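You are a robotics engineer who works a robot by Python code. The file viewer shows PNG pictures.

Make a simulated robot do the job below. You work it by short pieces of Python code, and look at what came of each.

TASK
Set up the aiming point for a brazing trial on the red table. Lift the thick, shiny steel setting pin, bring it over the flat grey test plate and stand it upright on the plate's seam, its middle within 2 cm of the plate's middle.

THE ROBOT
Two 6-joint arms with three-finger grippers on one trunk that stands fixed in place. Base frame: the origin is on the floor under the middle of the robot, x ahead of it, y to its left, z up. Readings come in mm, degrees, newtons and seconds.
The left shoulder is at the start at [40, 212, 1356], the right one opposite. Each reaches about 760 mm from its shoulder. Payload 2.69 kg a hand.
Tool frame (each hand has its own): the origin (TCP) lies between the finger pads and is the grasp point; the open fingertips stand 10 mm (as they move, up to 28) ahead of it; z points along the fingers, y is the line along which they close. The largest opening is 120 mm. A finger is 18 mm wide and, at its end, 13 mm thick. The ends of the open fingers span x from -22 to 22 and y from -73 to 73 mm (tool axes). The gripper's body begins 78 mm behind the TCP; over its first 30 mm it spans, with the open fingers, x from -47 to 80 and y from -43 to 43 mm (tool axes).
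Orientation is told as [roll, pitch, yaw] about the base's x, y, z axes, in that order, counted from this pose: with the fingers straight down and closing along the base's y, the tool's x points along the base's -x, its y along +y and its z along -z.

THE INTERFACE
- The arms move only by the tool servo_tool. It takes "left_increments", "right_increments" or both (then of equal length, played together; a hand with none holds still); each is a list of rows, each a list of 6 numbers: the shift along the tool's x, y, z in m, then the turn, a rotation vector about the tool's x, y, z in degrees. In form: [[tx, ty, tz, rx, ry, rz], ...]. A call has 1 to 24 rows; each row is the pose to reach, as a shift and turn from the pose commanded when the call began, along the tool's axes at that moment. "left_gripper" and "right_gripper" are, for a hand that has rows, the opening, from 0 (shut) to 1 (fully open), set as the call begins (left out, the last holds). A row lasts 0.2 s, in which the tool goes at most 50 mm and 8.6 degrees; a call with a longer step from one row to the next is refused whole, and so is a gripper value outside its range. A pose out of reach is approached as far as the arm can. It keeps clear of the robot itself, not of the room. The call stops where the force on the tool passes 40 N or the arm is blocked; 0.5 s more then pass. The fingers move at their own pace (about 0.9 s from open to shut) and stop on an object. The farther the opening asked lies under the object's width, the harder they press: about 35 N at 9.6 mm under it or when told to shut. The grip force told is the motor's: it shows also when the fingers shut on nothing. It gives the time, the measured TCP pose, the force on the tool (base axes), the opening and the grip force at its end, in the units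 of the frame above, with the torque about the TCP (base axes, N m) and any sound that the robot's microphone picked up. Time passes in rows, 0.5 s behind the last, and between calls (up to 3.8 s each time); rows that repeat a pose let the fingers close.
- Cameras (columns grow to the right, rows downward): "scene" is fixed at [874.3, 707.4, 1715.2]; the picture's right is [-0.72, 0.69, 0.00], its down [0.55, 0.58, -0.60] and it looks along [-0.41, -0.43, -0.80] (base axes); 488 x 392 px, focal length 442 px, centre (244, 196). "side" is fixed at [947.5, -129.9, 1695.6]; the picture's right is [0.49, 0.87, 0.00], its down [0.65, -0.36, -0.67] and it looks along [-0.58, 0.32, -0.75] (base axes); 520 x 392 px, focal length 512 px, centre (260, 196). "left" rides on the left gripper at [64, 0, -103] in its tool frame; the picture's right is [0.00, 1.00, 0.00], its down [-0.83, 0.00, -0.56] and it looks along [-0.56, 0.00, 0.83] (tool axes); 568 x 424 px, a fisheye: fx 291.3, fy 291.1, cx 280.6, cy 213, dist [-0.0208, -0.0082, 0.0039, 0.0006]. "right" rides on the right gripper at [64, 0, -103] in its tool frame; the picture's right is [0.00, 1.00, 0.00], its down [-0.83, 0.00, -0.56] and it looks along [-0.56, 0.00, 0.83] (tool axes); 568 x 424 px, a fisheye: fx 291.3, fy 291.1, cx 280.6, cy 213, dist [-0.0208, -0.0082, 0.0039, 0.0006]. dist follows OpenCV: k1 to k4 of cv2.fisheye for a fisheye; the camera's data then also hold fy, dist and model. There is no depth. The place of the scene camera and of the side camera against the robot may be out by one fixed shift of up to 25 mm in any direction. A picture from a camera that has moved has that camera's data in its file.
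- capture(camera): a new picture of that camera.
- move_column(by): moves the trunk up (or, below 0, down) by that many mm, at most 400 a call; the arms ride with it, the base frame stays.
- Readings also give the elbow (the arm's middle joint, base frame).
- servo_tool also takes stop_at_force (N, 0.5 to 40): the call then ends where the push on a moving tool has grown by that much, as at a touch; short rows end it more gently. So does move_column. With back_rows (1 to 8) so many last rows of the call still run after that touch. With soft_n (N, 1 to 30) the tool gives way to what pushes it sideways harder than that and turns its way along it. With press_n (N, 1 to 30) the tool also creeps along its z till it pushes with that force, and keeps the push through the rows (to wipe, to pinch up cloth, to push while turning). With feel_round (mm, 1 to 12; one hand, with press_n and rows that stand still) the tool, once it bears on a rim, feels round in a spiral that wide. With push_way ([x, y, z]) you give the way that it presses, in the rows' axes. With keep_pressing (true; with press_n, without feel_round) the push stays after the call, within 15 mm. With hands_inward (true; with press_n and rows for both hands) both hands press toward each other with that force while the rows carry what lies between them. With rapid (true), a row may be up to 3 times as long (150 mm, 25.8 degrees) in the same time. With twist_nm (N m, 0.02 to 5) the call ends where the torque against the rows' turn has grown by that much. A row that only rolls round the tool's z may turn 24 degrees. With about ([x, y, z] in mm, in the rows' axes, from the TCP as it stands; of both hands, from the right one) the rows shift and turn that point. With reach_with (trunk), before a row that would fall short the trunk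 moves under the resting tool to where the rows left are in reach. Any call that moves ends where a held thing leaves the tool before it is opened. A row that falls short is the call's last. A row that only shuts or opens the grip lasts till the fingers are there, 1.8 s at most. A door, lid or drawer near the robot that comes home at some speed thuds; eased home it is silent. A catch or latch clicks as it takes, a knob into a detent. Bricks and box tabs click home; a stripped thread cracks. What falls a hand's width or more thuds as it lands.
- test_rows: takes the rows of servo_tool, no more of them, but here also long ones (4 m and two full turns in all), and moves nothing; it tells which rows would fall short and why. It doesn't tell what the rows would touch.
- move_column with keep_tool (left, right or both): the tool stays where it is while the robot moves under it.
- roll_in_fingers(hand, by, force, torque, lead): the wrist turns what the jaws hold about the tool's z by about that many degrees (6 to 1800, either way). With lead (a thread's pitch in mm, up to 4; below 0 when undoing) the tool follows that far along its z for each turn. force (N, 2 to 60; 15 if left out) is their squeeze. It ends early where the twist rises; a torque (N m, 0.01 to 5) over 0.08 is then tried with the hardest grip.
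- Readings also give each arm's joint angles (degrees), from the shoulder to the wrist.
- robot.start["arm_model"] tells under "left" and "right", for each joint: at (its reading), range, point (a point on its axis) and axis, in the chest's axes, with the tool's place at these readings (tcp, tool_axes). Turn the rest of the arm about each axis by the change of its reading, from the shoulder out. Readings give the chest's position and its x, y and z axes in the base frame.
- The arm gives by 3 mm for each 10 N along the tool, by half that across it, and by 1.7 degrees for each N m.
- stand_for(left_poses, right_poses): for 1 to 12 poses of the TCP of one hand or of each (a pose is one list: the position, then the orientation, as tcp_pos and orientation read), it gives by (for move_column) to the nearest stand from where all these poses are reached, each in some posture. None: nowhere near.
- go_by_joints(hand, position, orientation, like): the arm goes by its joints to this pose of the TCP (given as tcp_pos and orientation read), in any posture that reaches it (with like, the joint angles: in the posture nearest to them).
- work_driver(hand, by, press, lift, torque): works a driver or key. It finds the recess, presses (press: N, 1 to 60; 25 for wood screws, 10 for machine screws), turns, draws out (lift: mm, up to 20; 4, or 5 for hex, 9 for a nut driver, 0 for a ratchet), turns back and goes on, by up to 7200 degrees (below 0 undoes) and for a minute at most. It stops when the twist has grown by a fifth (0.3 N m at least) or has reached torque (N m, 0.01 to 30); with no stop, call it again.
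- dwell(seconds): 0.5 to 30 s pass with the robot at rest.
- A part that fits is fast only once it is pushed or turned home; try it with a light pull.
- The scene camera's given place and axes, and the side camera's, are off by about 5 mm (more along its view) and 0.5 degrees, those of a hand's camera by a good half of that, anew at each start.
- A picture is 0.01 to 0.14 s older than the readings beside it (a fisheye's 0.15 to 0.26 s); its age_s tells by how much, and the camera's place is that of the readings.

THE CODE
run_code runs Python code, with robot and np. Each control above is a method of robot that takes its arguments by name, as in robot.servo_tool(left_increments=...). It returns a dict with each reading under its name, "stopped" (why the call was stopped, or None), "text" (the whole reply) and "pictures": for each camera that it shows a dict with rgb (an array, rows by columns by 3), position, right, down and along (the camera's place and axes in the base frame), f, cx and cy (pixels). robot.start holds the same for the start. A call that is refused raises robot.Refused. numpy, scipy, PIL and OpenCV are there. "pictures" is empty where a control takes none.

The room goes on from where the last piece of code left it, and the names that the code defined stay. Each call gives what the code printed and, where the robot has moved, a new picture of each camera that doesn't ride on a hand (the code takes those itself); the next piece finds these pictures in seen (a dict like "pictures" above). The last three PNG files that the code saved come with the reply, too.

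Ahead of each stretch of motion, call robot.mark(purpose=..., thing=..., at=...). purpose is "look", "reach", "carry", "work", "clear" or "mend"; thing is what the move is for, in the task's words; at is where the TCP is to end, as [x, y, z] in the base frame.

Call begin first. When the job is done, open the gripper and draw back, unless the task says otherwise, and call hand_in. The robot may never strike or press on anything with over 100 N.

Request:
begin()

```text
The code runs in /workdir/runs/start0.
t: 0.0
left_tcp_pos: [316.6, 356.1, 1133.7]
left_orientation: [0.1, 0.1, -0.1]
left_contact_force: [-0.3, -0.2, 0.4]
left_moment: [0.02, -0.01, -0.01]
left_opening: 120.0
left_grasp_force: 0.0
left_joint angles: [-27.9, 131.4, 0.0, 121.6, 110.9, -45.2, 33.6]
left_elbow: [153.9, 432.2, 1514.6]
right_tcp_pos: [552.4, -211.3, 1135.8]
right_orientation: [0.0, 0.1, -0.1]
right_contact_force: [-0.1, 0.2, 0.5]
right_moment: [-0.02, -0.03, 0.01]
right_opening: 120.0
right_grasp_force: 0.0
right_joint angles: [69.7, 0.0, 0.0, 45.5, 0.0, -115.2, 0.0]
right_elbow: [325.2, -212.2, 1280.6]
trunk travel left (down, up): [-483.0, 14.0]
chest position: [-0.1, -0.5, 1356.5]
chest axes: [[1.0, 0.0, -0.0002], [0.0, 1.0, -0.0001], [0.0002, 0.0001, 1.0]]
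at 0 s; pictures: scene, side
```

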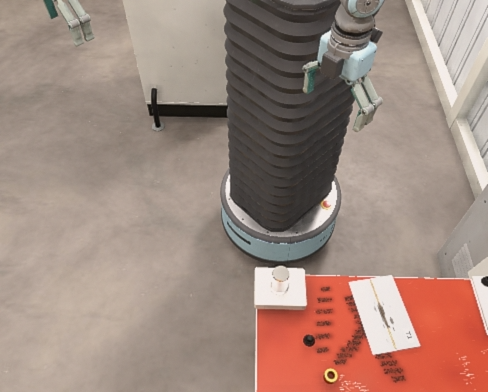

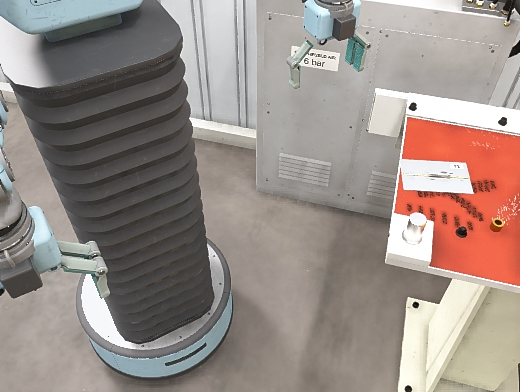

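```python
from PIL import Image
import cv2
print(robot.start.keys())
P=robot.start['pictures']
for k,v in P.items():
    print(k,{a:b for a,b in v.items() if a!='rgb'})
def up(img,box,s,name):
    x0,y0,x1,y1=box
    im=Image.fromarray(np.asarray(img).astype(np.uint8)).crop(box).resize(((x1-x0)*s,(y1-y0)*s),Image.BICUBIC)
    im.save(name)
up(P['scene']['rgb'],(240,250,488,392),5,'a.png')
up(P['side']['rgb'],(370,130,520,290),6,'b.png')
c=robot.capture(camera='left')
L0=c['pictures']['left']
print({a:b for a,b in L0.items() if a!='rgb'})
up(L0['rgb'],(0,0,568,424),2,'c.png')
print(robot.start['arm_model'])
```

```text
dict_keys(['stopped', 'text', 't', 'left_tcp_pos', 'left_orientation', 'left_contact_force', 'left_moment', 'left_opening', 'left_grasp_force', 'left_joint angles', 'left_elbow', 'right_tcp_pos', 'right_orientation', 'right_contact_force', 'right_moment', 'right_opening', 'right_grasp_force', 'right_joint angles', 'right_elbow', 'trunk travel left (down, up)', 'chest position', 'chest axes', 'pictures', 'arm_model'])
scene {'position': array([ 874.3,  707.4, 1715.2]), 'right': array([-0.725 ,  0.6888,  0.    ]), 'down': array([ 0.5513,  0.5802, -0.5995]), 'along': array([-0.413 , -0.4346, -0.8003]), 'f': 441.6, 'cx': 244.0, 'cy': 196.0, 'age_s': 0.015}
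right {'position': array([ 488.6, -212.2, 1239. ]), 'right': array([-5.1e-03,  1.0e+00,  7.0e-04]), 'down': array([0.8317, 0.0038, 0.5552]), 'along': array([ 0.5552,  0.0034, -0.8317]), 'f': 291.3, 'cx': 280.6, 'cy': 213.0, 'fy': 291.1, 'dist': array([-0.0208, -0.0082,  0.0039,  0.0006]), 'model': 'fisheye', 'age_s': 0.225}
left {'position': array([ 253.6,  354.9, 1236.6]), 'right': array([ 4.2e-03,  1.0e+00, -2.0e-04]), 'down': array([ 0.8306, -0.0034,  0.5568]), 'along': array([ 0.5568, -0.0025, -0.8307]), 'f': 291.3, 'cx': 280.6, 'cy': 213.0, 'fy': 291.1, 'dist': array([-0.0208, -0.0082,  0.0039,  0.0006]), 'model': 'fisheye', 'age_s': 0.151}
side {'position': array([ 947.5, -129.9, 1695.6]), 'right': array([0.4864, 0.8737, 0.    ]), 'down': array([ 0.6524, -0.3632, -0.6652]), 'along': array([-0.5812,  0.3236, -0.7467]), 'f': 511.8, 'cx': 260.0, 'cy': 196.0, 'age_s': 0.021}
{'position': array([ 253.6,  354.9, 1236.6]), 'right': array([ 4.2e-03,  1.0e+00, -2.0e-04]), 'down': array([ 0.8306, -0.0034,  0.5568]), 'along': array([ 0.5568, -0.0025, -0.8307]), 'f': 291.3, 'cx': 280.6, 'cy': 213.0, 'fy': 291.1, 'dist': array([-0.0208, -0.0082,  0.0039,  0.0006]), 'model': 'fisheye', 'age_s': 0.151}
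{'left': {'at': [-27.92, 131.4, 0.0, 121.56, 110.88, -45.17, 33.6], 'range': [[-66.0, 170.0], [-23.0, 147.0], [0.0, 0.0], [2.0, 144.0], [-164.0, 164.0], [-115.0, 115.0], [-172.0, 172.0]], 'point': [[39.7, 147.2, 0.1], [39.7, 211.9, 0.1], [67.0, 277.8, 51.5], [155.0, 431.7, 158.5], [220.3, 419.4, 111.6], [316.3, 355.7, -2.8], [316.3, 355.7, -57.8]], 'axis': [[0.0, -1.0, -0.0001], [0.8837, 0.0001, -0.4681], [0.0, 0.0, 0.0], [-0.3511, 0.6615, -0.6627], [-0.591, 0.3924, 0.7048], [-0.5534, -0.8329, -0.0003], [-0.0004, -0.0001, 1.0]], 'slides': [False, False, False, False, False, False, False], 'tcp': [316.4, 355.7, -223.2], 'tool_axes': [[-1.0, 0.0, -0.0004], [0.0, 1.0, 0.0001], [0.0004, 0.0001, -1.0]]}, 'right': {'at': [69.67, 0.01, 0.0, 45.46, 0.02, -115.17, 0.03], 'range': [[-66.0, 170.0], [-23.0, 147.0], [0.0, 0.0], [2.0, 144.0], [-164.0, 164.0], [-115.0, 115.0], [-172.0, 172.0]], 'point': [[39.7, -147.6, 0.1], [39.7, -212.2, 0.1], [122.2, -212.3, -30.5], [324.2, -212.3, -75.7], [405.2, -212.3, -68.3], [552.3, -212.3, 0.7], [552.2, -212.3, -54.3]], 'axis': [[0.0, -1.0, -0.0001], [-0.3472, 0.0001, -0.9378], [0.0, 0.0, 0.0], [-0.0001, -1.0, -0.0001], [0.9053, -0.0001, 0.4248], [0.0, -1.0, -0.0004], [-0.0005, 0.0004, -1.0]], 'slides': [False, False, False, False, False, False, False], 'tcp': [552.2, -212.2, -219.7], 'tool_axes': [[-1.0, 0.0006, 0.0005], [0.0006, 1.0, 0.0004], [-0.0005, 0.0004, -1.0]]}}
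at 0 s; pictures: a.png, b.png, c.png
```

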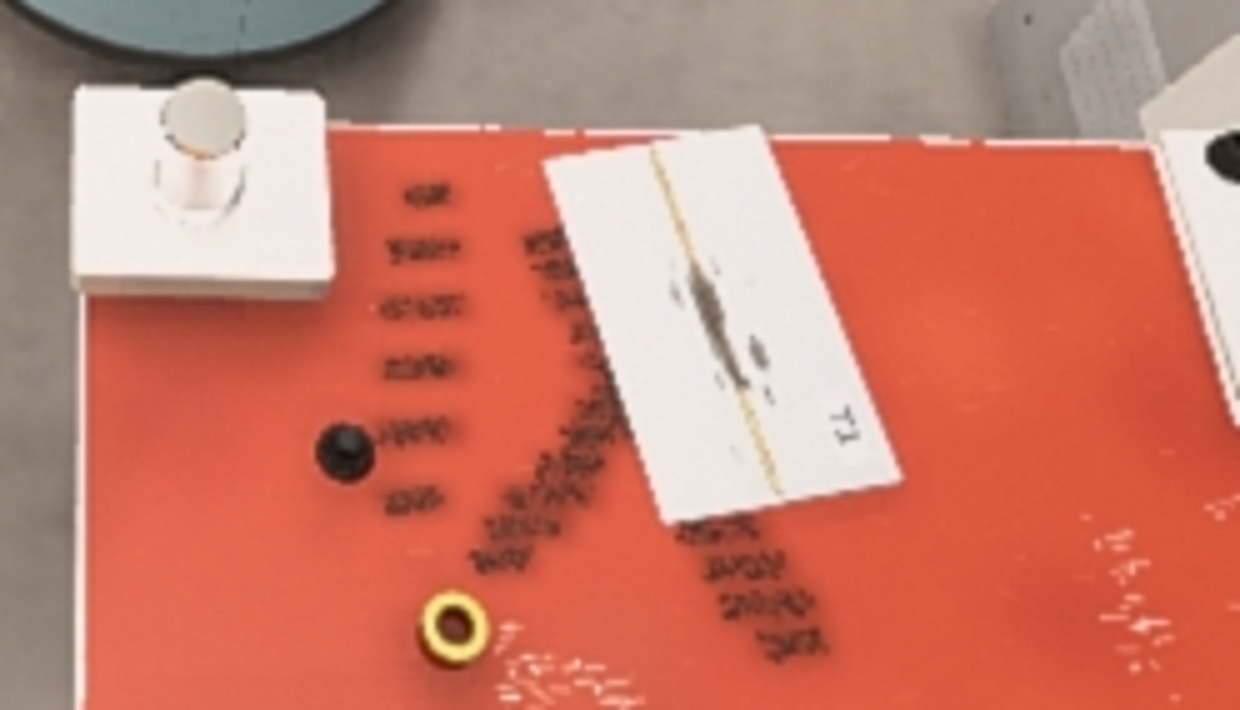

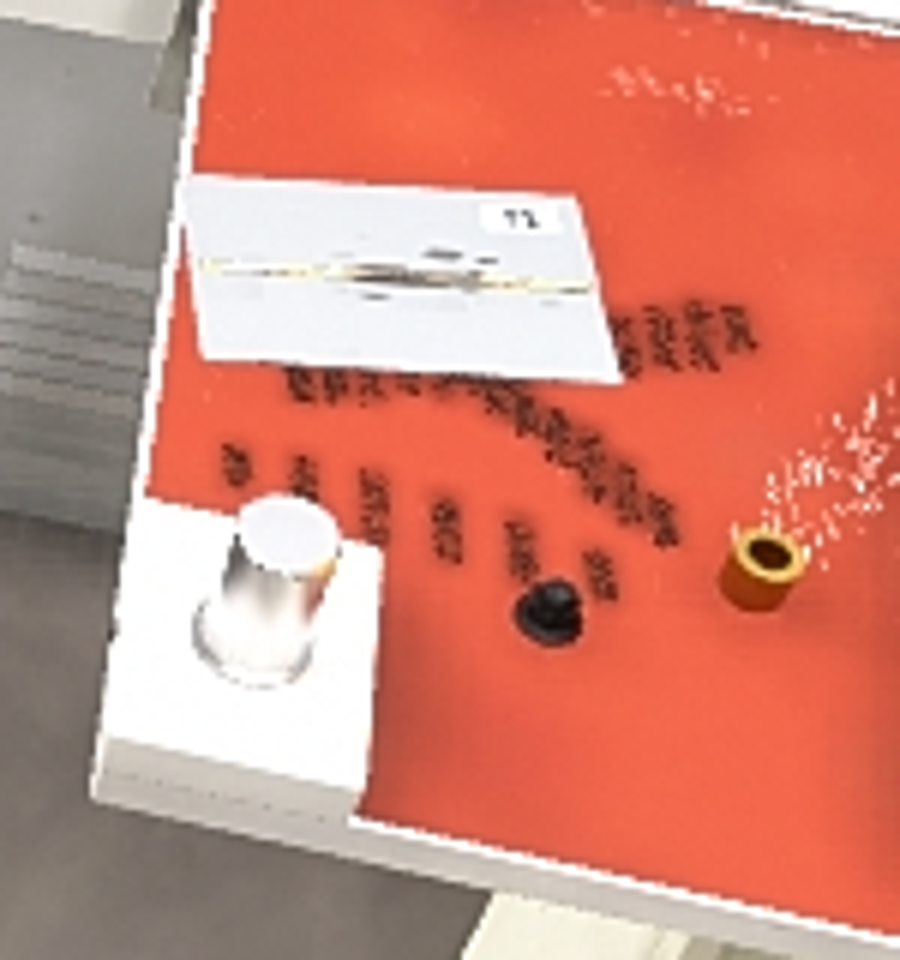

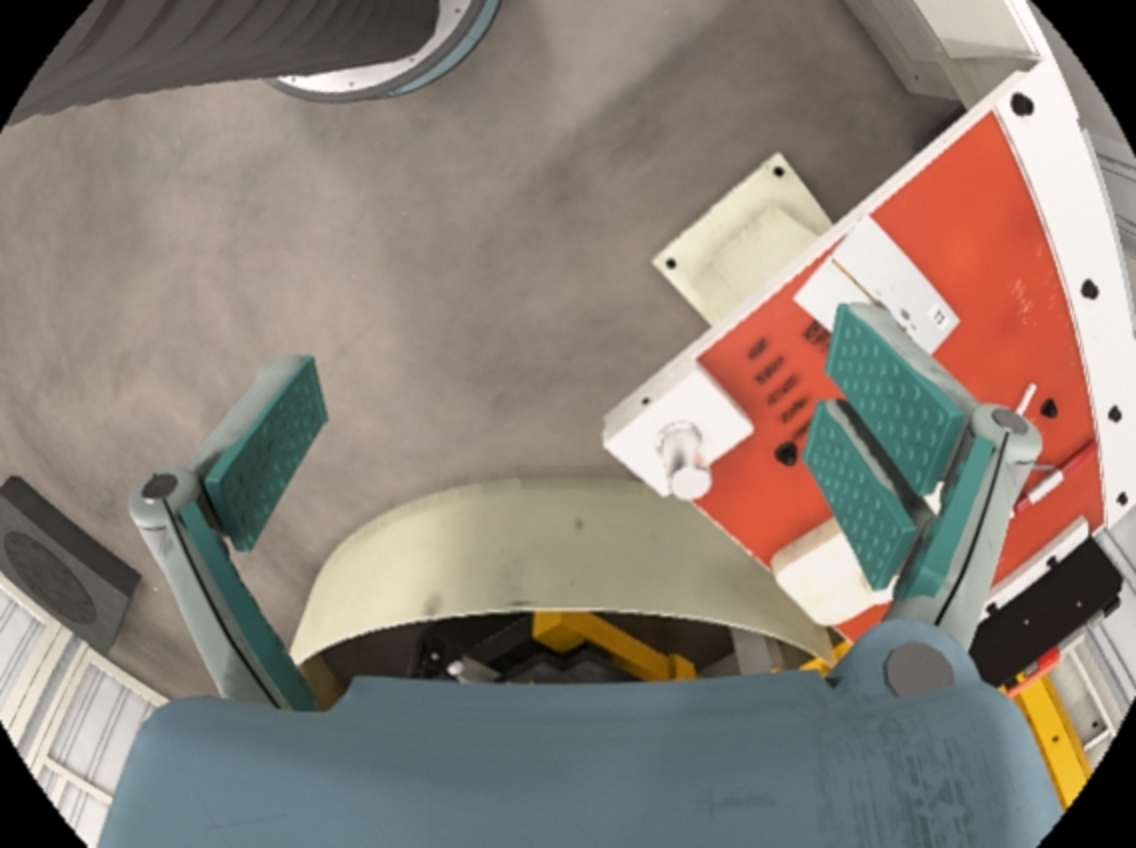

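```python
def ray(c,u,v):
    if c.get('model')=='fisheye':
        K=np.array([[c['f'],0,c['cx']],[0,c['fy'],c['cy']],[0,0,1.]])
        p=cv2.fisheye.undistortPoints(np.array([[[u,v]]],float),K,np.array(c['dist'],float))[0,0]
        x,y=p
    else:
        x=(u-c['cx'])/c['f'];y=(v-c['cy'])/c['f']
    d=x*np.array(c['right'])+y*np.array(c['down'])+np.array(c['along'])
    return np.array(c['position'],float),d/np.linalg.norm(d)
def proj(c,p):
    q=np.array(p,float)-c['position']
    x,y,z=q@c['right'],q@c['down'],q@c['along']
    if c.get('model')=='fisheye':
        r=np.hypot(x,y);th=np.arctan2(r,z);k=c['dist']
        td=th*(1+k[0]*th**2+k[1]*th**4+k[2]*th**6+k[3]*th**8)
        return np.array([c['cx']+c['f']*td*x/r,c['cy']+c['fy']*td*y/r])
    return np.array([c['cx']+c['f']*x/z,c['cy']+c['f']*y/z])
def tri(obs):
    A=np.zeros((3,3));b=np.zeros(3);R=[]
    for c,u,v in obs:
        o,d=ray(c,u,v);M=np.eye(3)-np.outer(d,d);A+=M;b+=M@o;R.append((o,M))
    p=np.linalg.solve(A,b)
    return p.round(1),[round(float(np.linalg.norm(M@(p-o))),1) for o,M in R]
def onz(c,u,v,z):
    o,d=ray(c,u,v);return (o+d*(z-o[2])/d[2]).round(1)
S=P['scene'];D=P['side']
sa=lambda x,y:(S,240+x/5-.5,250+y/5-.5)
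sb=lambda x,y:(D,370+x/6-.5,130+y/6-.5)
sc=lambda x,y:(L0,x/2-.5,y/2-.5)
F={'pintop':[sa(203,117),sb(288,533),sc(690,482)],
'pl1':[sa(544,161),sb(203,358),sc(794,298)],
'pl2':[sa(759,125),sb(181,175),sc(868,214)],
'pl3':[sa(903,479),sb(577,197),sc(959,321)],
'pl4':[sa(667,524),sb(624,382)],
'blk1':[sa(77,88),sb(105,735),sc(604,441)],
'blk2':[sa(322,93),sb(146,498),sc(697,364)],
'blk3':[sa(334,278),sb(381,545),sc(752,428)],
'blk4':[sa(74,274),sb(366,789)],
'brass':[sa(454,626),sb(768,552)],
'black':[sa(346,452),sb(550,610),sc(787,454)],
}
for k,o in F.items():
    print(k,tri(o[:2]),tri(o) if len(o)>2 else '')
up(S['rgb'],(250,255,320,320),14,'a.png')
up(D['rgb'],(385,200,445,270),14,'b.png')
up(L0['rgb'],(290,170,390,270),10,'c.png')
```

```text
pintop (array([536.4, 458.6, 903.7]), [0.3, 0.3]) (array([534.1, 456.4, 898.6]), [0.8, 4.9, 5.4])
pl1 (array([407.7, 551.6, 818.4]), [0.3, 0.3]) (array([408.9, 547.9, 818. ]), [4.0, 3.1, 6.6])
pl2 (array([325.9, 607.2, 821.3]), [0.4, 0.4]) (array([328.9, 602.7, 821.8]), [5.4, 3.1, 8.1])
pl3 (array([414.1, 739.7, 820.5]), [0.2, 0.2]) (array([416.2, 734.8, 817.6]), [5.9, 5.8, 11.2])
pl4 (array([496.8, 684.8, 818.3]), [0.2, 0.2]) 
blk1 (array([541.6, 391.8, 841.8]), [0.5, 0.5]) (array([538.8, 391. , 836.7]), [1.2, 3.6, 3.1])
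blk2 (array([467. , 468.8, 844.8]), [0.9, 0.9]) (array([463.9, 466.1, 839. ]), [1.1, 5.9, 6.6])
blk3 (array([525.4, 528.9, 843.3]), [0.3, 0.3]) (array([524.1, 525.1, 838.6]), [2.9, 6.0, 8.3])
blk4 (array([602.8, 453.1, 843.2]), [0.2, 0.2]) 
brass (array([593.6, 652.3, 837.2]), [1.5, 1.5]) 
black (array([568.4, 577.5, 822.2]), [1.3, 1.3]) (array([567.7, 574.3, 818. ]), [2.8, 5.4, 7.3])
at 0 s; pictures: a.png, b.png, c.png
```

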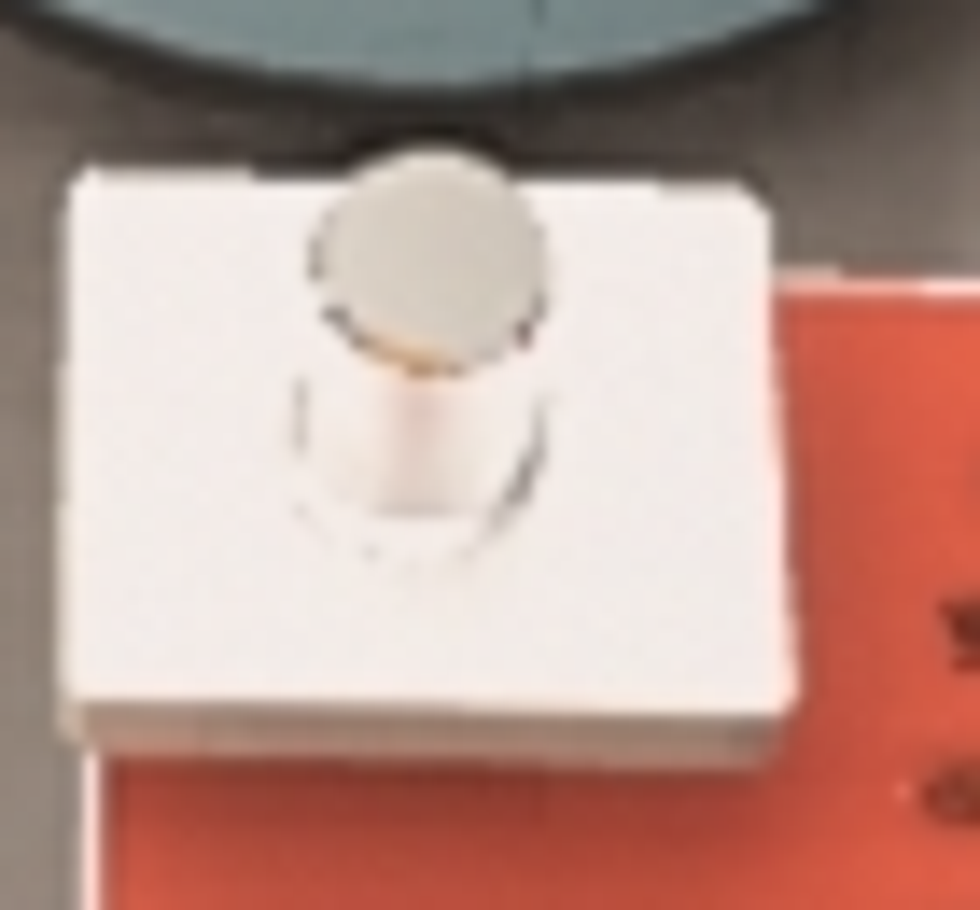

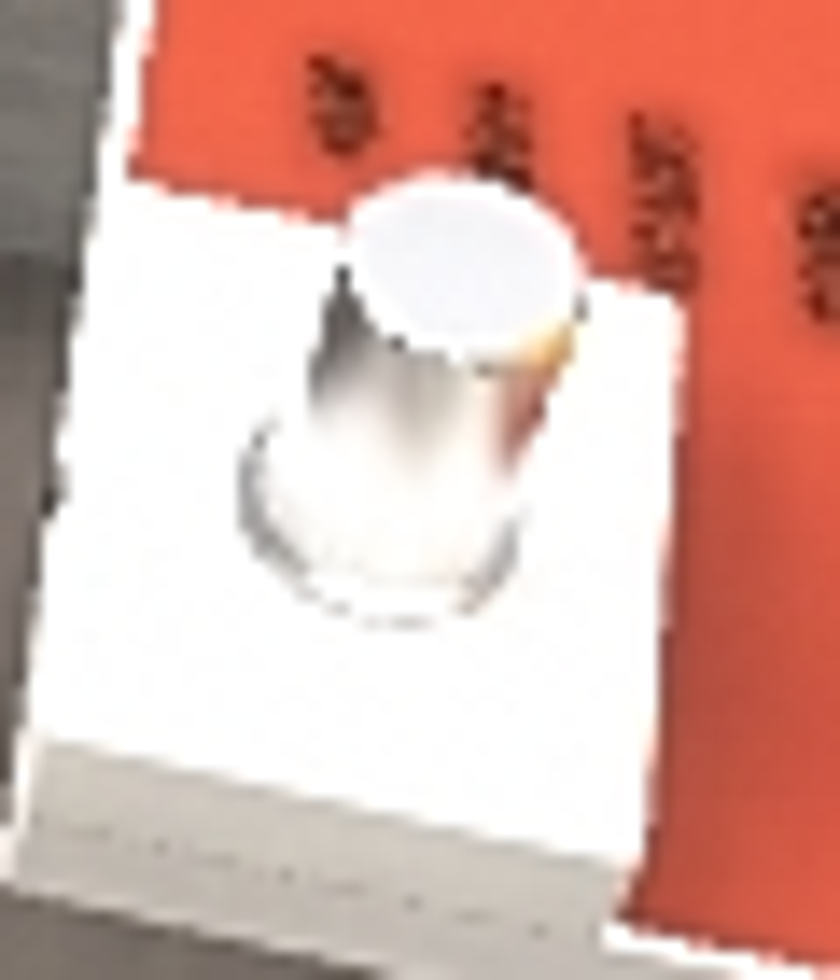

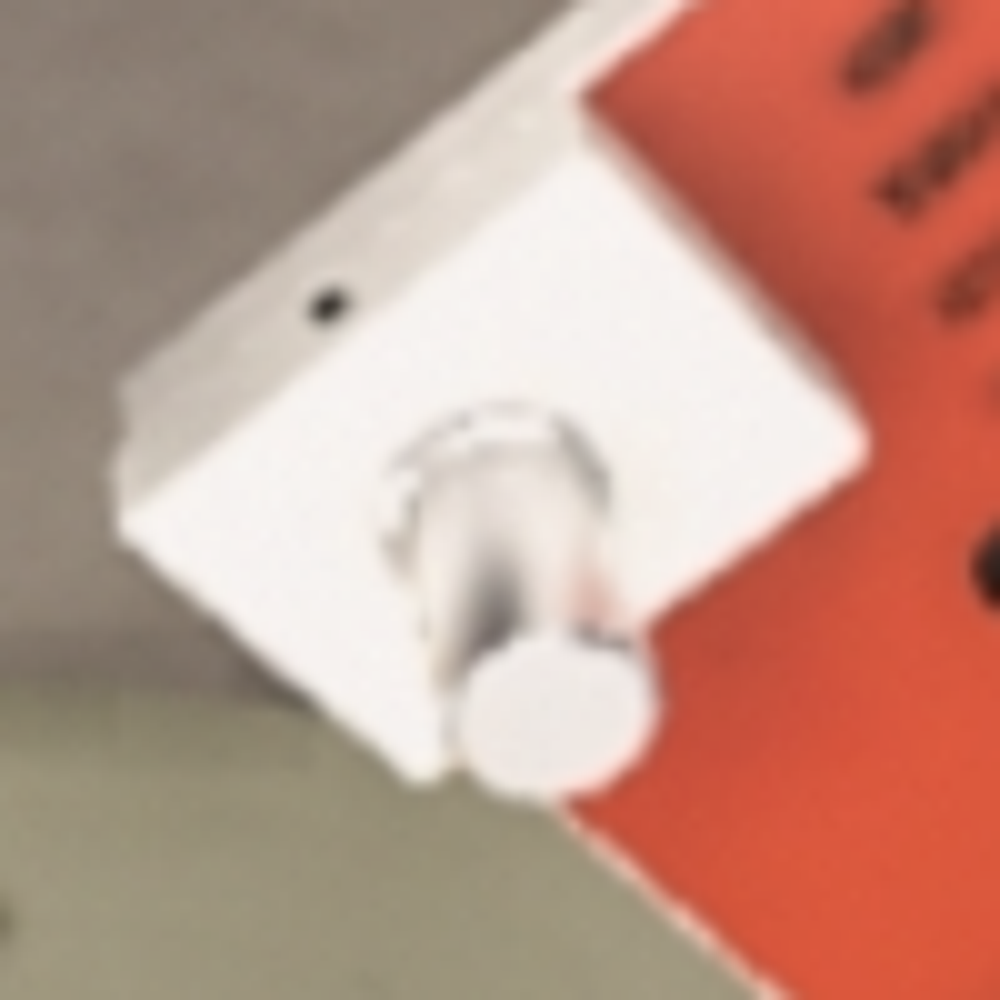

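```python
R0=robot.capture(camera='right')['pictures']['right']
up(R0['rgb'],(0,0,568,424),2,'a.png')
up(D['rgb'],(0,0,520,392),2,'b.png')
up(L0['rgb'],(380,20,568,330),4,'c.png')
from scipy.optimize import least_squares
keys=[k for k,o in F.items() if len(o)>2]
def res(s):
    r=[]
    for k in keys:
        p=tri(F[k][:2])[0]+s
        c,u,v=F[k][2]
        r+=list(proj(c,p)-[u,v])
    return np.array(r)
s=least_squares(res,np.zeros(3));print(s.x,s.fun.round(1))
```

```text
[  9.10749265  -2.22529643 -23.27322159] [ 0.1 -0.2 -0.8 -0.8 -1.3 -0.8 -0.2 -1.3 -0.5  0.9  1.1  3.2  1.6 -0.1
  0.1 -1. ]
at 0 s; pictures: a.png, b.png, c.png
```

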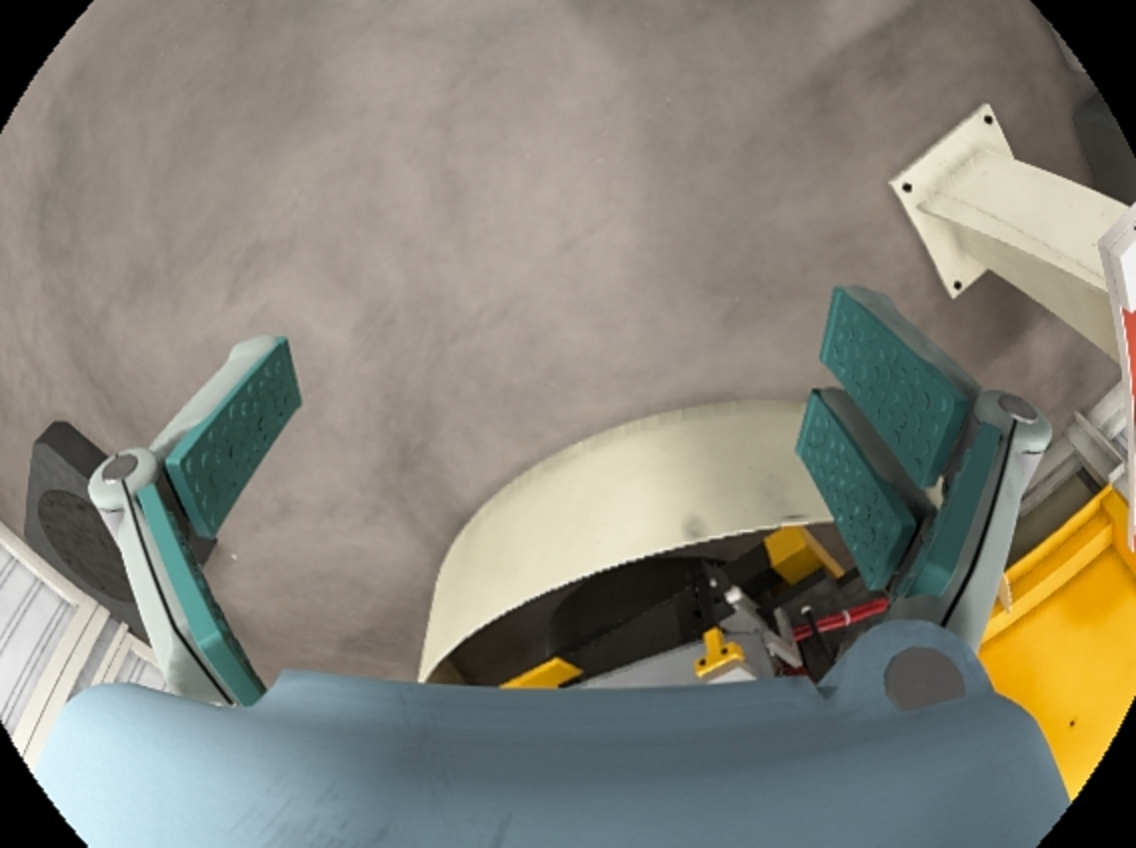

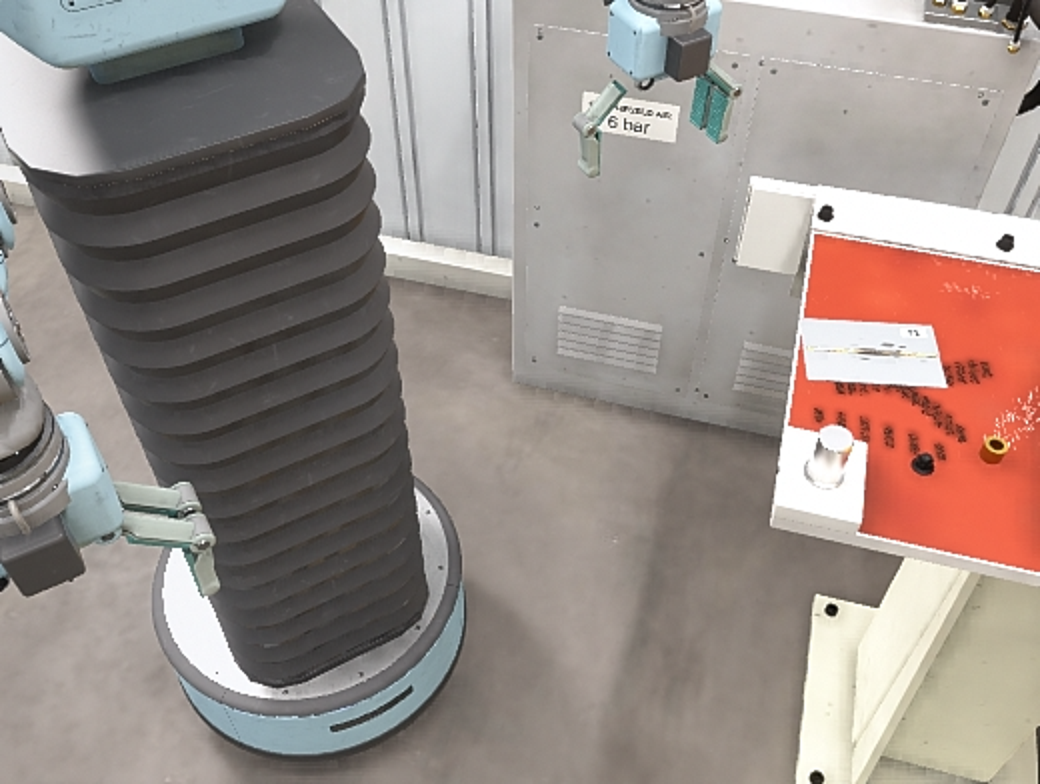

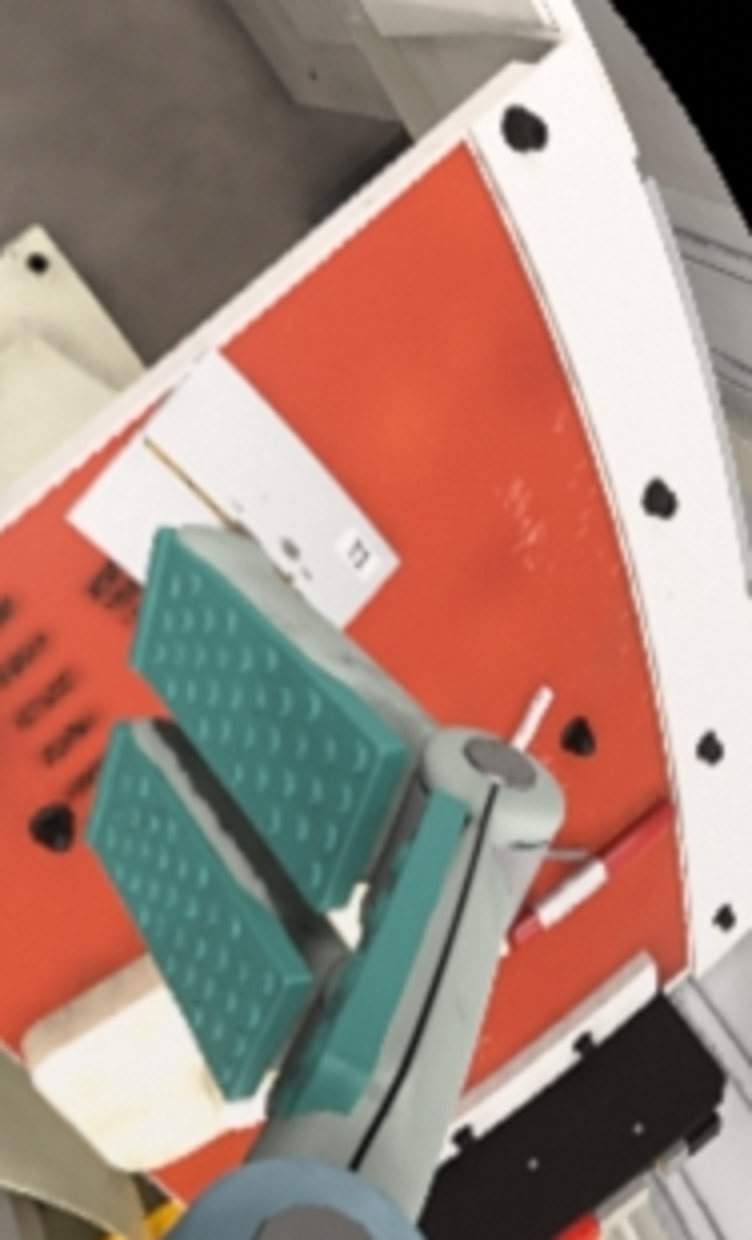

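```python
from PIL import ImageDraw
def over(c,box,s,pts,name,col='red'):
    x0,y0,x1,y1=box
    im=Image.fromarray(np.asarray(c['rgb']).astype(np.uint8)).crop(box).resize(((x1-x0)*s,(y1-y0)*s),Image.BICUBIC)
    d=ImageDraw.Draw(im)
    for item in pts:
        p,cl=item
        u,v=proj(c,p);x=(u+.5-x0)*s;y=(v+.5-y0)*s
        d.ellipse([x-2,y-2,x+2,y+2],fill=cl)
    if name: im.save(name)
    return im
T=np.array(robot.start['left_tcp_pos']);TR=np.array(robot.start['right_tcp_pos'])
def tips(T):
    return [T+[x,y,-10] for x in(-9,9) for y in(-60,-73)]+[T+[x,y,-10] for x in(-22,-4,4,22) for y in(60,73)]
sh=s.x
pts=[(p,'red') for p in tips(T)+tips(TR)]+[(p-sh,'blue') for p in tips(T)+tips(TR)]
over(S,(290,40,400,140),9,pts,'a.png');over(D,(270,20,390,110),9,pts,'b.png')
i1=over(S,(35,0,105,60),9,pts,None);i2=over(D,(55,235,125,310),9,pts,None)
im=Image.new('RGB',(1260,675));im.paste(i1,(0,0));im.paste(i2,(630,0));im.save('c.png')
for yaw in (0,20,45,60,90):
    print(yaw,robot.stand_for(left_poses=[[540,457,980,0,0,yaw],[540,457,860,0,0,yaw],[415,644,835,0,0,yaw],[415,644,960,0,0,yaw]])['text'])
```

```text
0 by: None
20 by: None
45 by: None
60 by: None
90 by: None
at 0 s; pictures: scene, side, a.png, b.png, c.png
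```

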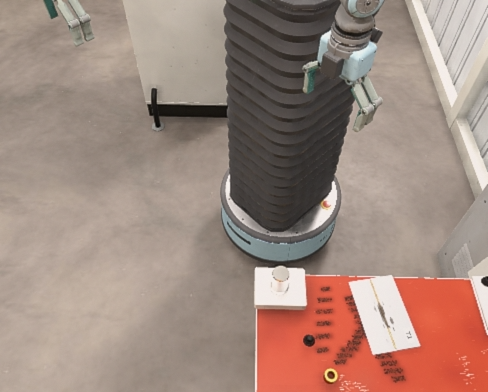

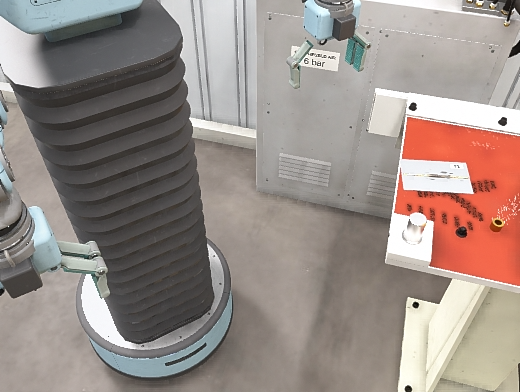

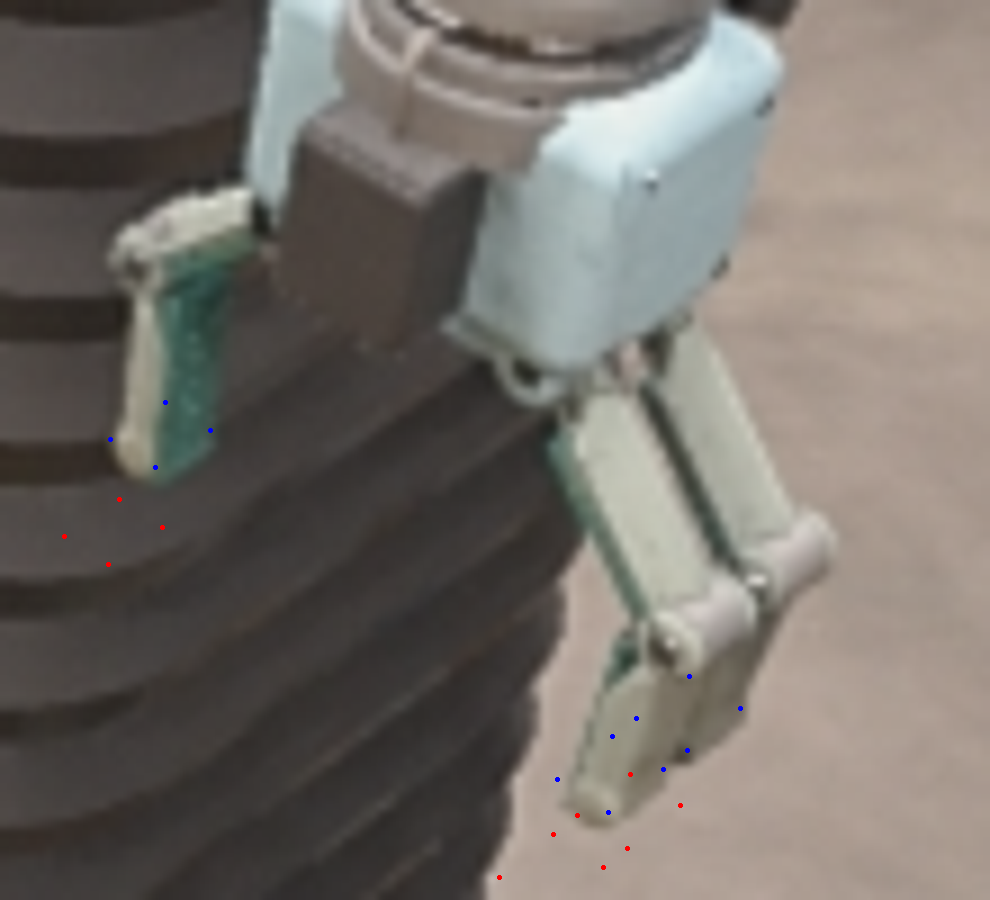

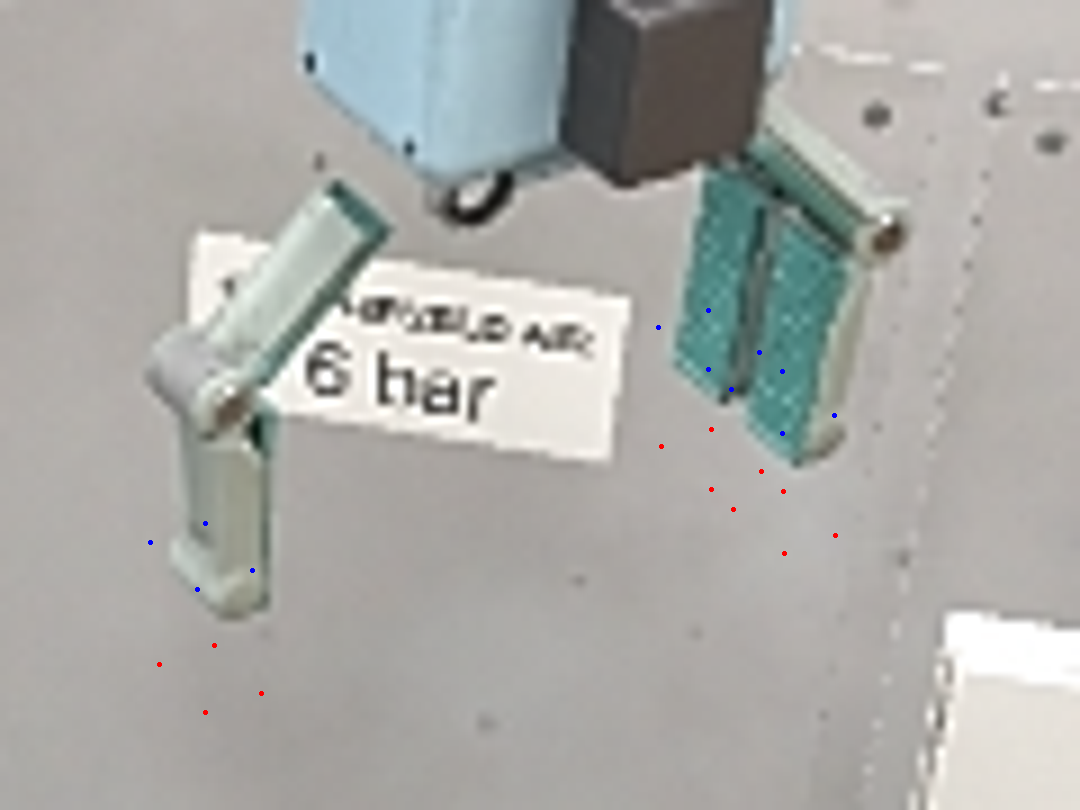

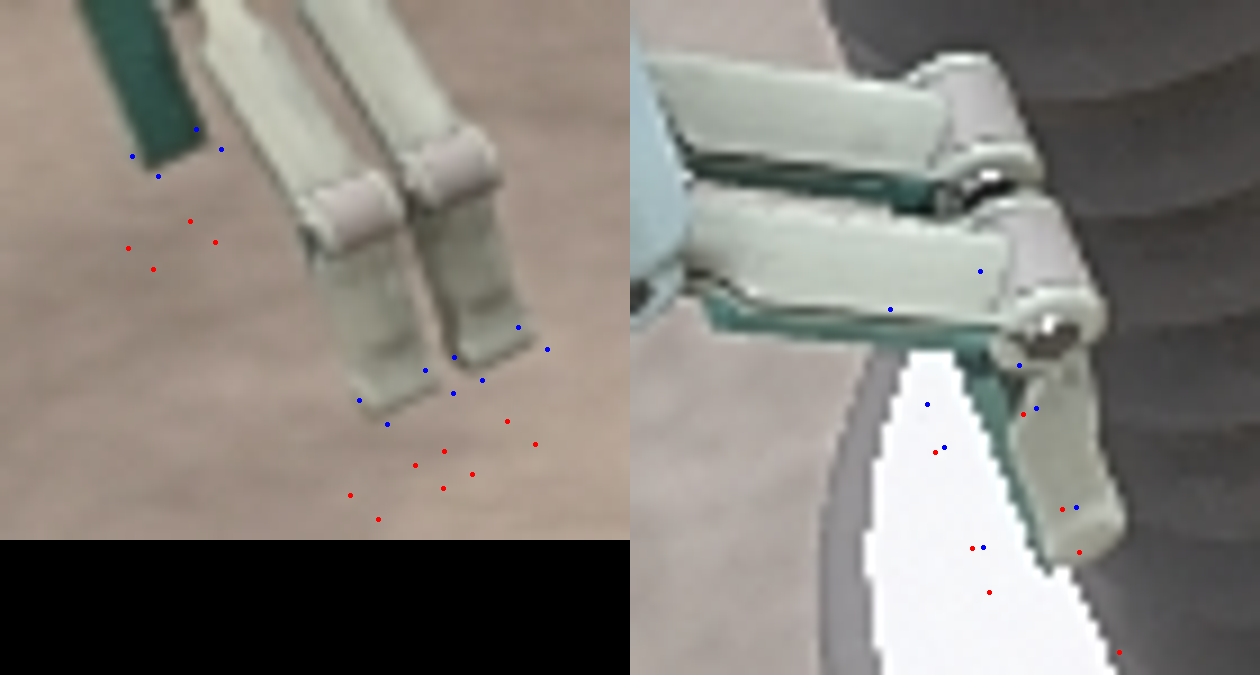

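```python
from scipy.spatial.transform import Rotation as Rot
R0m=np.diag([-1.,1,-1])
def o2R(o): return Rot.from_euler('xyz',o,degrees=True).as_matrix()@R0m
def R2o(R): return Rot.from_matrix(R@R0m.T).as_euler('xyz',degrees=True)
print(o2R([0,-30,30]).round(2))
for pitch in (-15,-20,-25,-30,-40,-50):
  for y1,y2 in ((26,49),(35,35),(20,40)):
    r=robot.stand_for(left_poses=[[542,455,900,0,pitch,y1],[542,455,860,0,pitch,y1],[417,643,837,0,pitch,y2],[417,643,900,0,pitch,y2]])
    print(pitch,y1,y2,r['text'])
AM=robot.start['arm_model']['left']
def fk(q,dz=0):
    R=np.eye(3);t=np.zeros(3);pts=[]
    for i in range(7):
        a=np.array(AM['axis'][i]);p=np.array(AM['point'][i])
        pts.append(R@p+t)
        if np.linalg.norm(a)<.5: continue
        Ri=Rot.from_rotvec(a/np.linalg.norm(a)*np.radians(q[i]-AM['at'][i])).as_matrix()
        t=t+R@(p-Ri@p);R=R@Ri
    ch=np.array([-0.1,-0.5,1356.5+dz])
    return R@np.array(AM['tcp'])+t+ch,R@np.array(AM['tool_axes']).T,np.array(pts)+ch
print(fk(AM['at']))
rc=lambda x,y:(R0,x/2-.5,y/2-.5)
print('smudge',tri([sc(433,603),rc(693,525)]),tri([sc(578,524),rc(693,525)]))
print('yellow',tri([sc(556,647),rc(792,583)]))
print('foot',tri([sc(671,263),rc(957,285)]),tri([sc(671,263),rc(907,187)]),tri([sc(778,171),rc(988,119)]))
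```

```text
[[-0.75 -0.5   0.43]
 [-0.43  0.87  0.25]
 [-0.5   0.   -0.87]]
-15 26 49 by: None
-15 35 35 by: None
-15 20 40 by: None
-20 26 49 by: -300.0
-20 35 35 by: -300.0
-20 20 40 by: -300.0
-25 26 49 by: -300.0
-25 35 35 by: -300.0
-25 20 40 by: -300.0
-30 26 49 by: -300.0
-30 35 35 by: -300.0
-30 20 40 by: -300.0
-40 26 49 by: -300.0
-40 35 35 by: -300.0
-40 20 40 by: -300.0
-50 26 49 by: -200.0
-50 35 35 by: -200.0
-50 20 40 by: -200.0
(array([ 316.3,  355.2, 1133.3]), array([[-1.e+00,  0.e+00,  4.e-04],
       [ 0.e+00,  1.e+00,  1.e-04],
       [-4.e-04,  1.e-04, -1.e+00]]), array([[  39.6,  146.7, 1356.6],
       [  39.6,  211.4, 1356.6],
       [  66.9,  277.3, 1408. ],
       [ 154.9,  431.2, 1515. ],
       [ 220.2,  418.9, 1468.1],
       [ 316.2,  355.2, 1353.7],
       [ 316.2,  355.2, 1298.7]]))
smudge (array([1281.4,   55.2,  411.3]), [5.4, 5.4]) (array([2309.2,  423.5, -808.2]), [89.0, 89.0])
yellow (array([1490. ,  334.7,  392.5]), [3.5, 3.5])
foot (array([657.2, 544.1, 307.9]), [105.5, 105.5]) (array([628.5, 586.6,  33.8]), [4.7, 4.7]) (array([404. , 807. ,  39.2]), [4.2, 4.2])
at 0 s; pictures: scene, side
```

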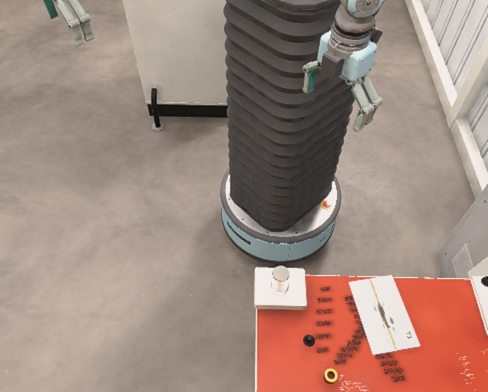

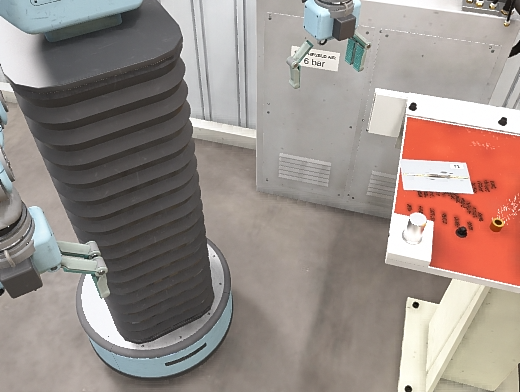

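```python
rng=np.array(AM['range']);idx=[0,1,3,4,5,6]
def ik(p,R,q0,dz):
    q0=np.array(q0,float)
    def f(x):
        q=q0.copy();q[idx]=x
        a,b,_=fk(q,dz)
        return np.r_[a-p,200*Rot.from_matrix(b@R.T).as_rotvec()]
    x0=np.clip(q0[idx],rng[idx,0]+.01,rng[idx,1]-.01)
    s=least_squares(f,x0,bounds=(rng[idx,0],rng[idx,1]),max_nfev=60)
    q=q0.copy();q[idx]=s.x
    return q,np.linalg.norm(s.fun)
from scipy.spatial.transform import Slerp
def follow(q,way,n=6):
    out=[]
    for (p0,o0,d0),(p1,o1,d1) in zip(way[:-1],way[1:]):
        sl=Slerp([0,1],Rot.from_matrix([o2R(o0),o2R(o1)]));em=0
        for t in np.linspace(0,1,n+1)[1:]:
            q,e=ik(np.array(p0)*(1-t)+np.array(p1)*t,sl(t).as_matrix(),q,d0*(1-t)+d1*t);em=max(em,e)
        out.append((q.round(0)[idx],round(em,1),fk(q,d1)[2][3].round(0)))
    return out
for dz in (-150,-200,-260):
  for pit in (-25,-32,-40):
    way=[(T,[0,0,0],0),(T+[0,0,dz],[0,0,0],dz),([495,432,950],[0,pit,26],dz),([538,453,868],[0,pit,26],dz),([538,453,920],[0,pit,26],dz),([414,640,900],[0,pit,49],dz),([414,640,845],[0,pit,49],dz)]
    o=follow(AM['at'],way,4)
    print(dz,pit)
    for k in (1,2,5): print('   ',o[k])
```

```text
-150 -25
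    (array([-54., 146.,  90., 107., -17.,  61.]), np.float64(0.0), array([ 251.,  376., 1329.]))
    (array([-66., 147.,  80., 110.,  -8.,  60.]), np.float64(39.6), array([ 276.,  371., 1281.]))
    (array([-66., 120.,  71., 107., -13.,  55.]), np.float64(35.9), array([ 186.,  464., 1242.]))
-150 -32
    (array([-53., 144.,  97.,  62., -18., 105.]), np.float64(0.0), array([ 246.,  382., 1329.]))
    (array([-66., 147.,  84.,  49.,  -9., 120.]), np.float64(36.7), array([ 274.,  373., 1281.]))
    (array([-66., 120.,  75.,  65., -12.,  97.]), np.float64(31.6), array([ 183.,  466., 1240.]))
-150 -40
    (array([-53., 143., 104.,  29., -27., 136.]), np.float64(0.0), array([ 244.,  388., 1324.]))
    (array([-66., 146.,  89.,  18., -17., 150.]), np.float64(38.5), array([ 272.,  377., 1280.]))
    (array([-66., 118.,  80.,  28., -18., 132.]), np.float64(31.8), array([ 178.,  470., 1238.]))
-200 -25
    (array([-45., 145.,  91., 116., -24.,  51.]), np.float64(0.0), array([ 230.,  379., 1307.]))
    (array([-65., 147.,  73., 149., -15.,  20.]), np.float64(12.5), array([ 275.,  371., 1233.]))
    (array([-66., 124.,  63., 133., -21.,  32.]), np.float64(3.9), array([ 200.,  455., 1198.]))
-200 -32
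    (array([-43., 143.,  99.,  81., -21.,  84.]), np.float64(0.0), array([ 221.,  387., 1308.]))
    (array([-65., 147.,  80.,  88.,  -8.,  81.]), np.float64(7.2), array([ 274.,  371., 1237.]))
    (array([-64., 122.,  70.,  96., -15.,  67.]), np.float64(0.0), array([ 192.,  460., 1200.]))
-200 -40
    (array([-43., 141., 106.,  46., -27., 117.]), np.float64(0.0), array([ 216.,  395., 1304.]))
    (array([-65., 147.,  86.,  24., -16., 144.]), np.float64(3.4), array([ 274.,  371., 1236.]))
    (array([-63., 120.,  78.,  43., -19., 118.]), np.float64(0.0), array([ 183.,  465., 1199.]))
-260 -25
    (array([-37., 146.,  90., 125., -32.,  42.]), np.float64(0.0), array([ 206.,  376., 1275.]))
    (array([-56., 147.,  75., 143., -23.,  25.]), np.float64(7.6), array([ 259.,  371., 1211.]))
    (array([-52., 121.,  65., 122., -32.,  36.]), np.float64(0.0), array([ 176.,  463., 1167.]))
-260 -32
    (array([-34., 144.,  99., 100., -27.,  64.]), np.float64(0.0), array([ 194.,  386., 1277.]))
    (array([-55., 147.,  82., 110., -15.,  58.]), np.float64(1.4), array([ 256.,  371., 1216.]))
    (array([-47., 117.,  75.,  92., -28.,  61.]), np.float64(0.0), array([ 155.,  473., 1167.]))
-260 -40
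    (array([-33., 141., 107.,  68., -28.,  95.]), np.float64(0.0), array([ 185.,  396., 1273.]))
    (array([-54., 146.,  90.,  52., -17., 115.]), np.float64(0.0), array([ 252.,  376., 1217.]))
    (array([-43., 112.,  83.,  60., -30.,  87.]), np.float64(0.0), array([ 136.,  483., 1159.]))
at 0 s; pictures: none, as the robot has not moved
```

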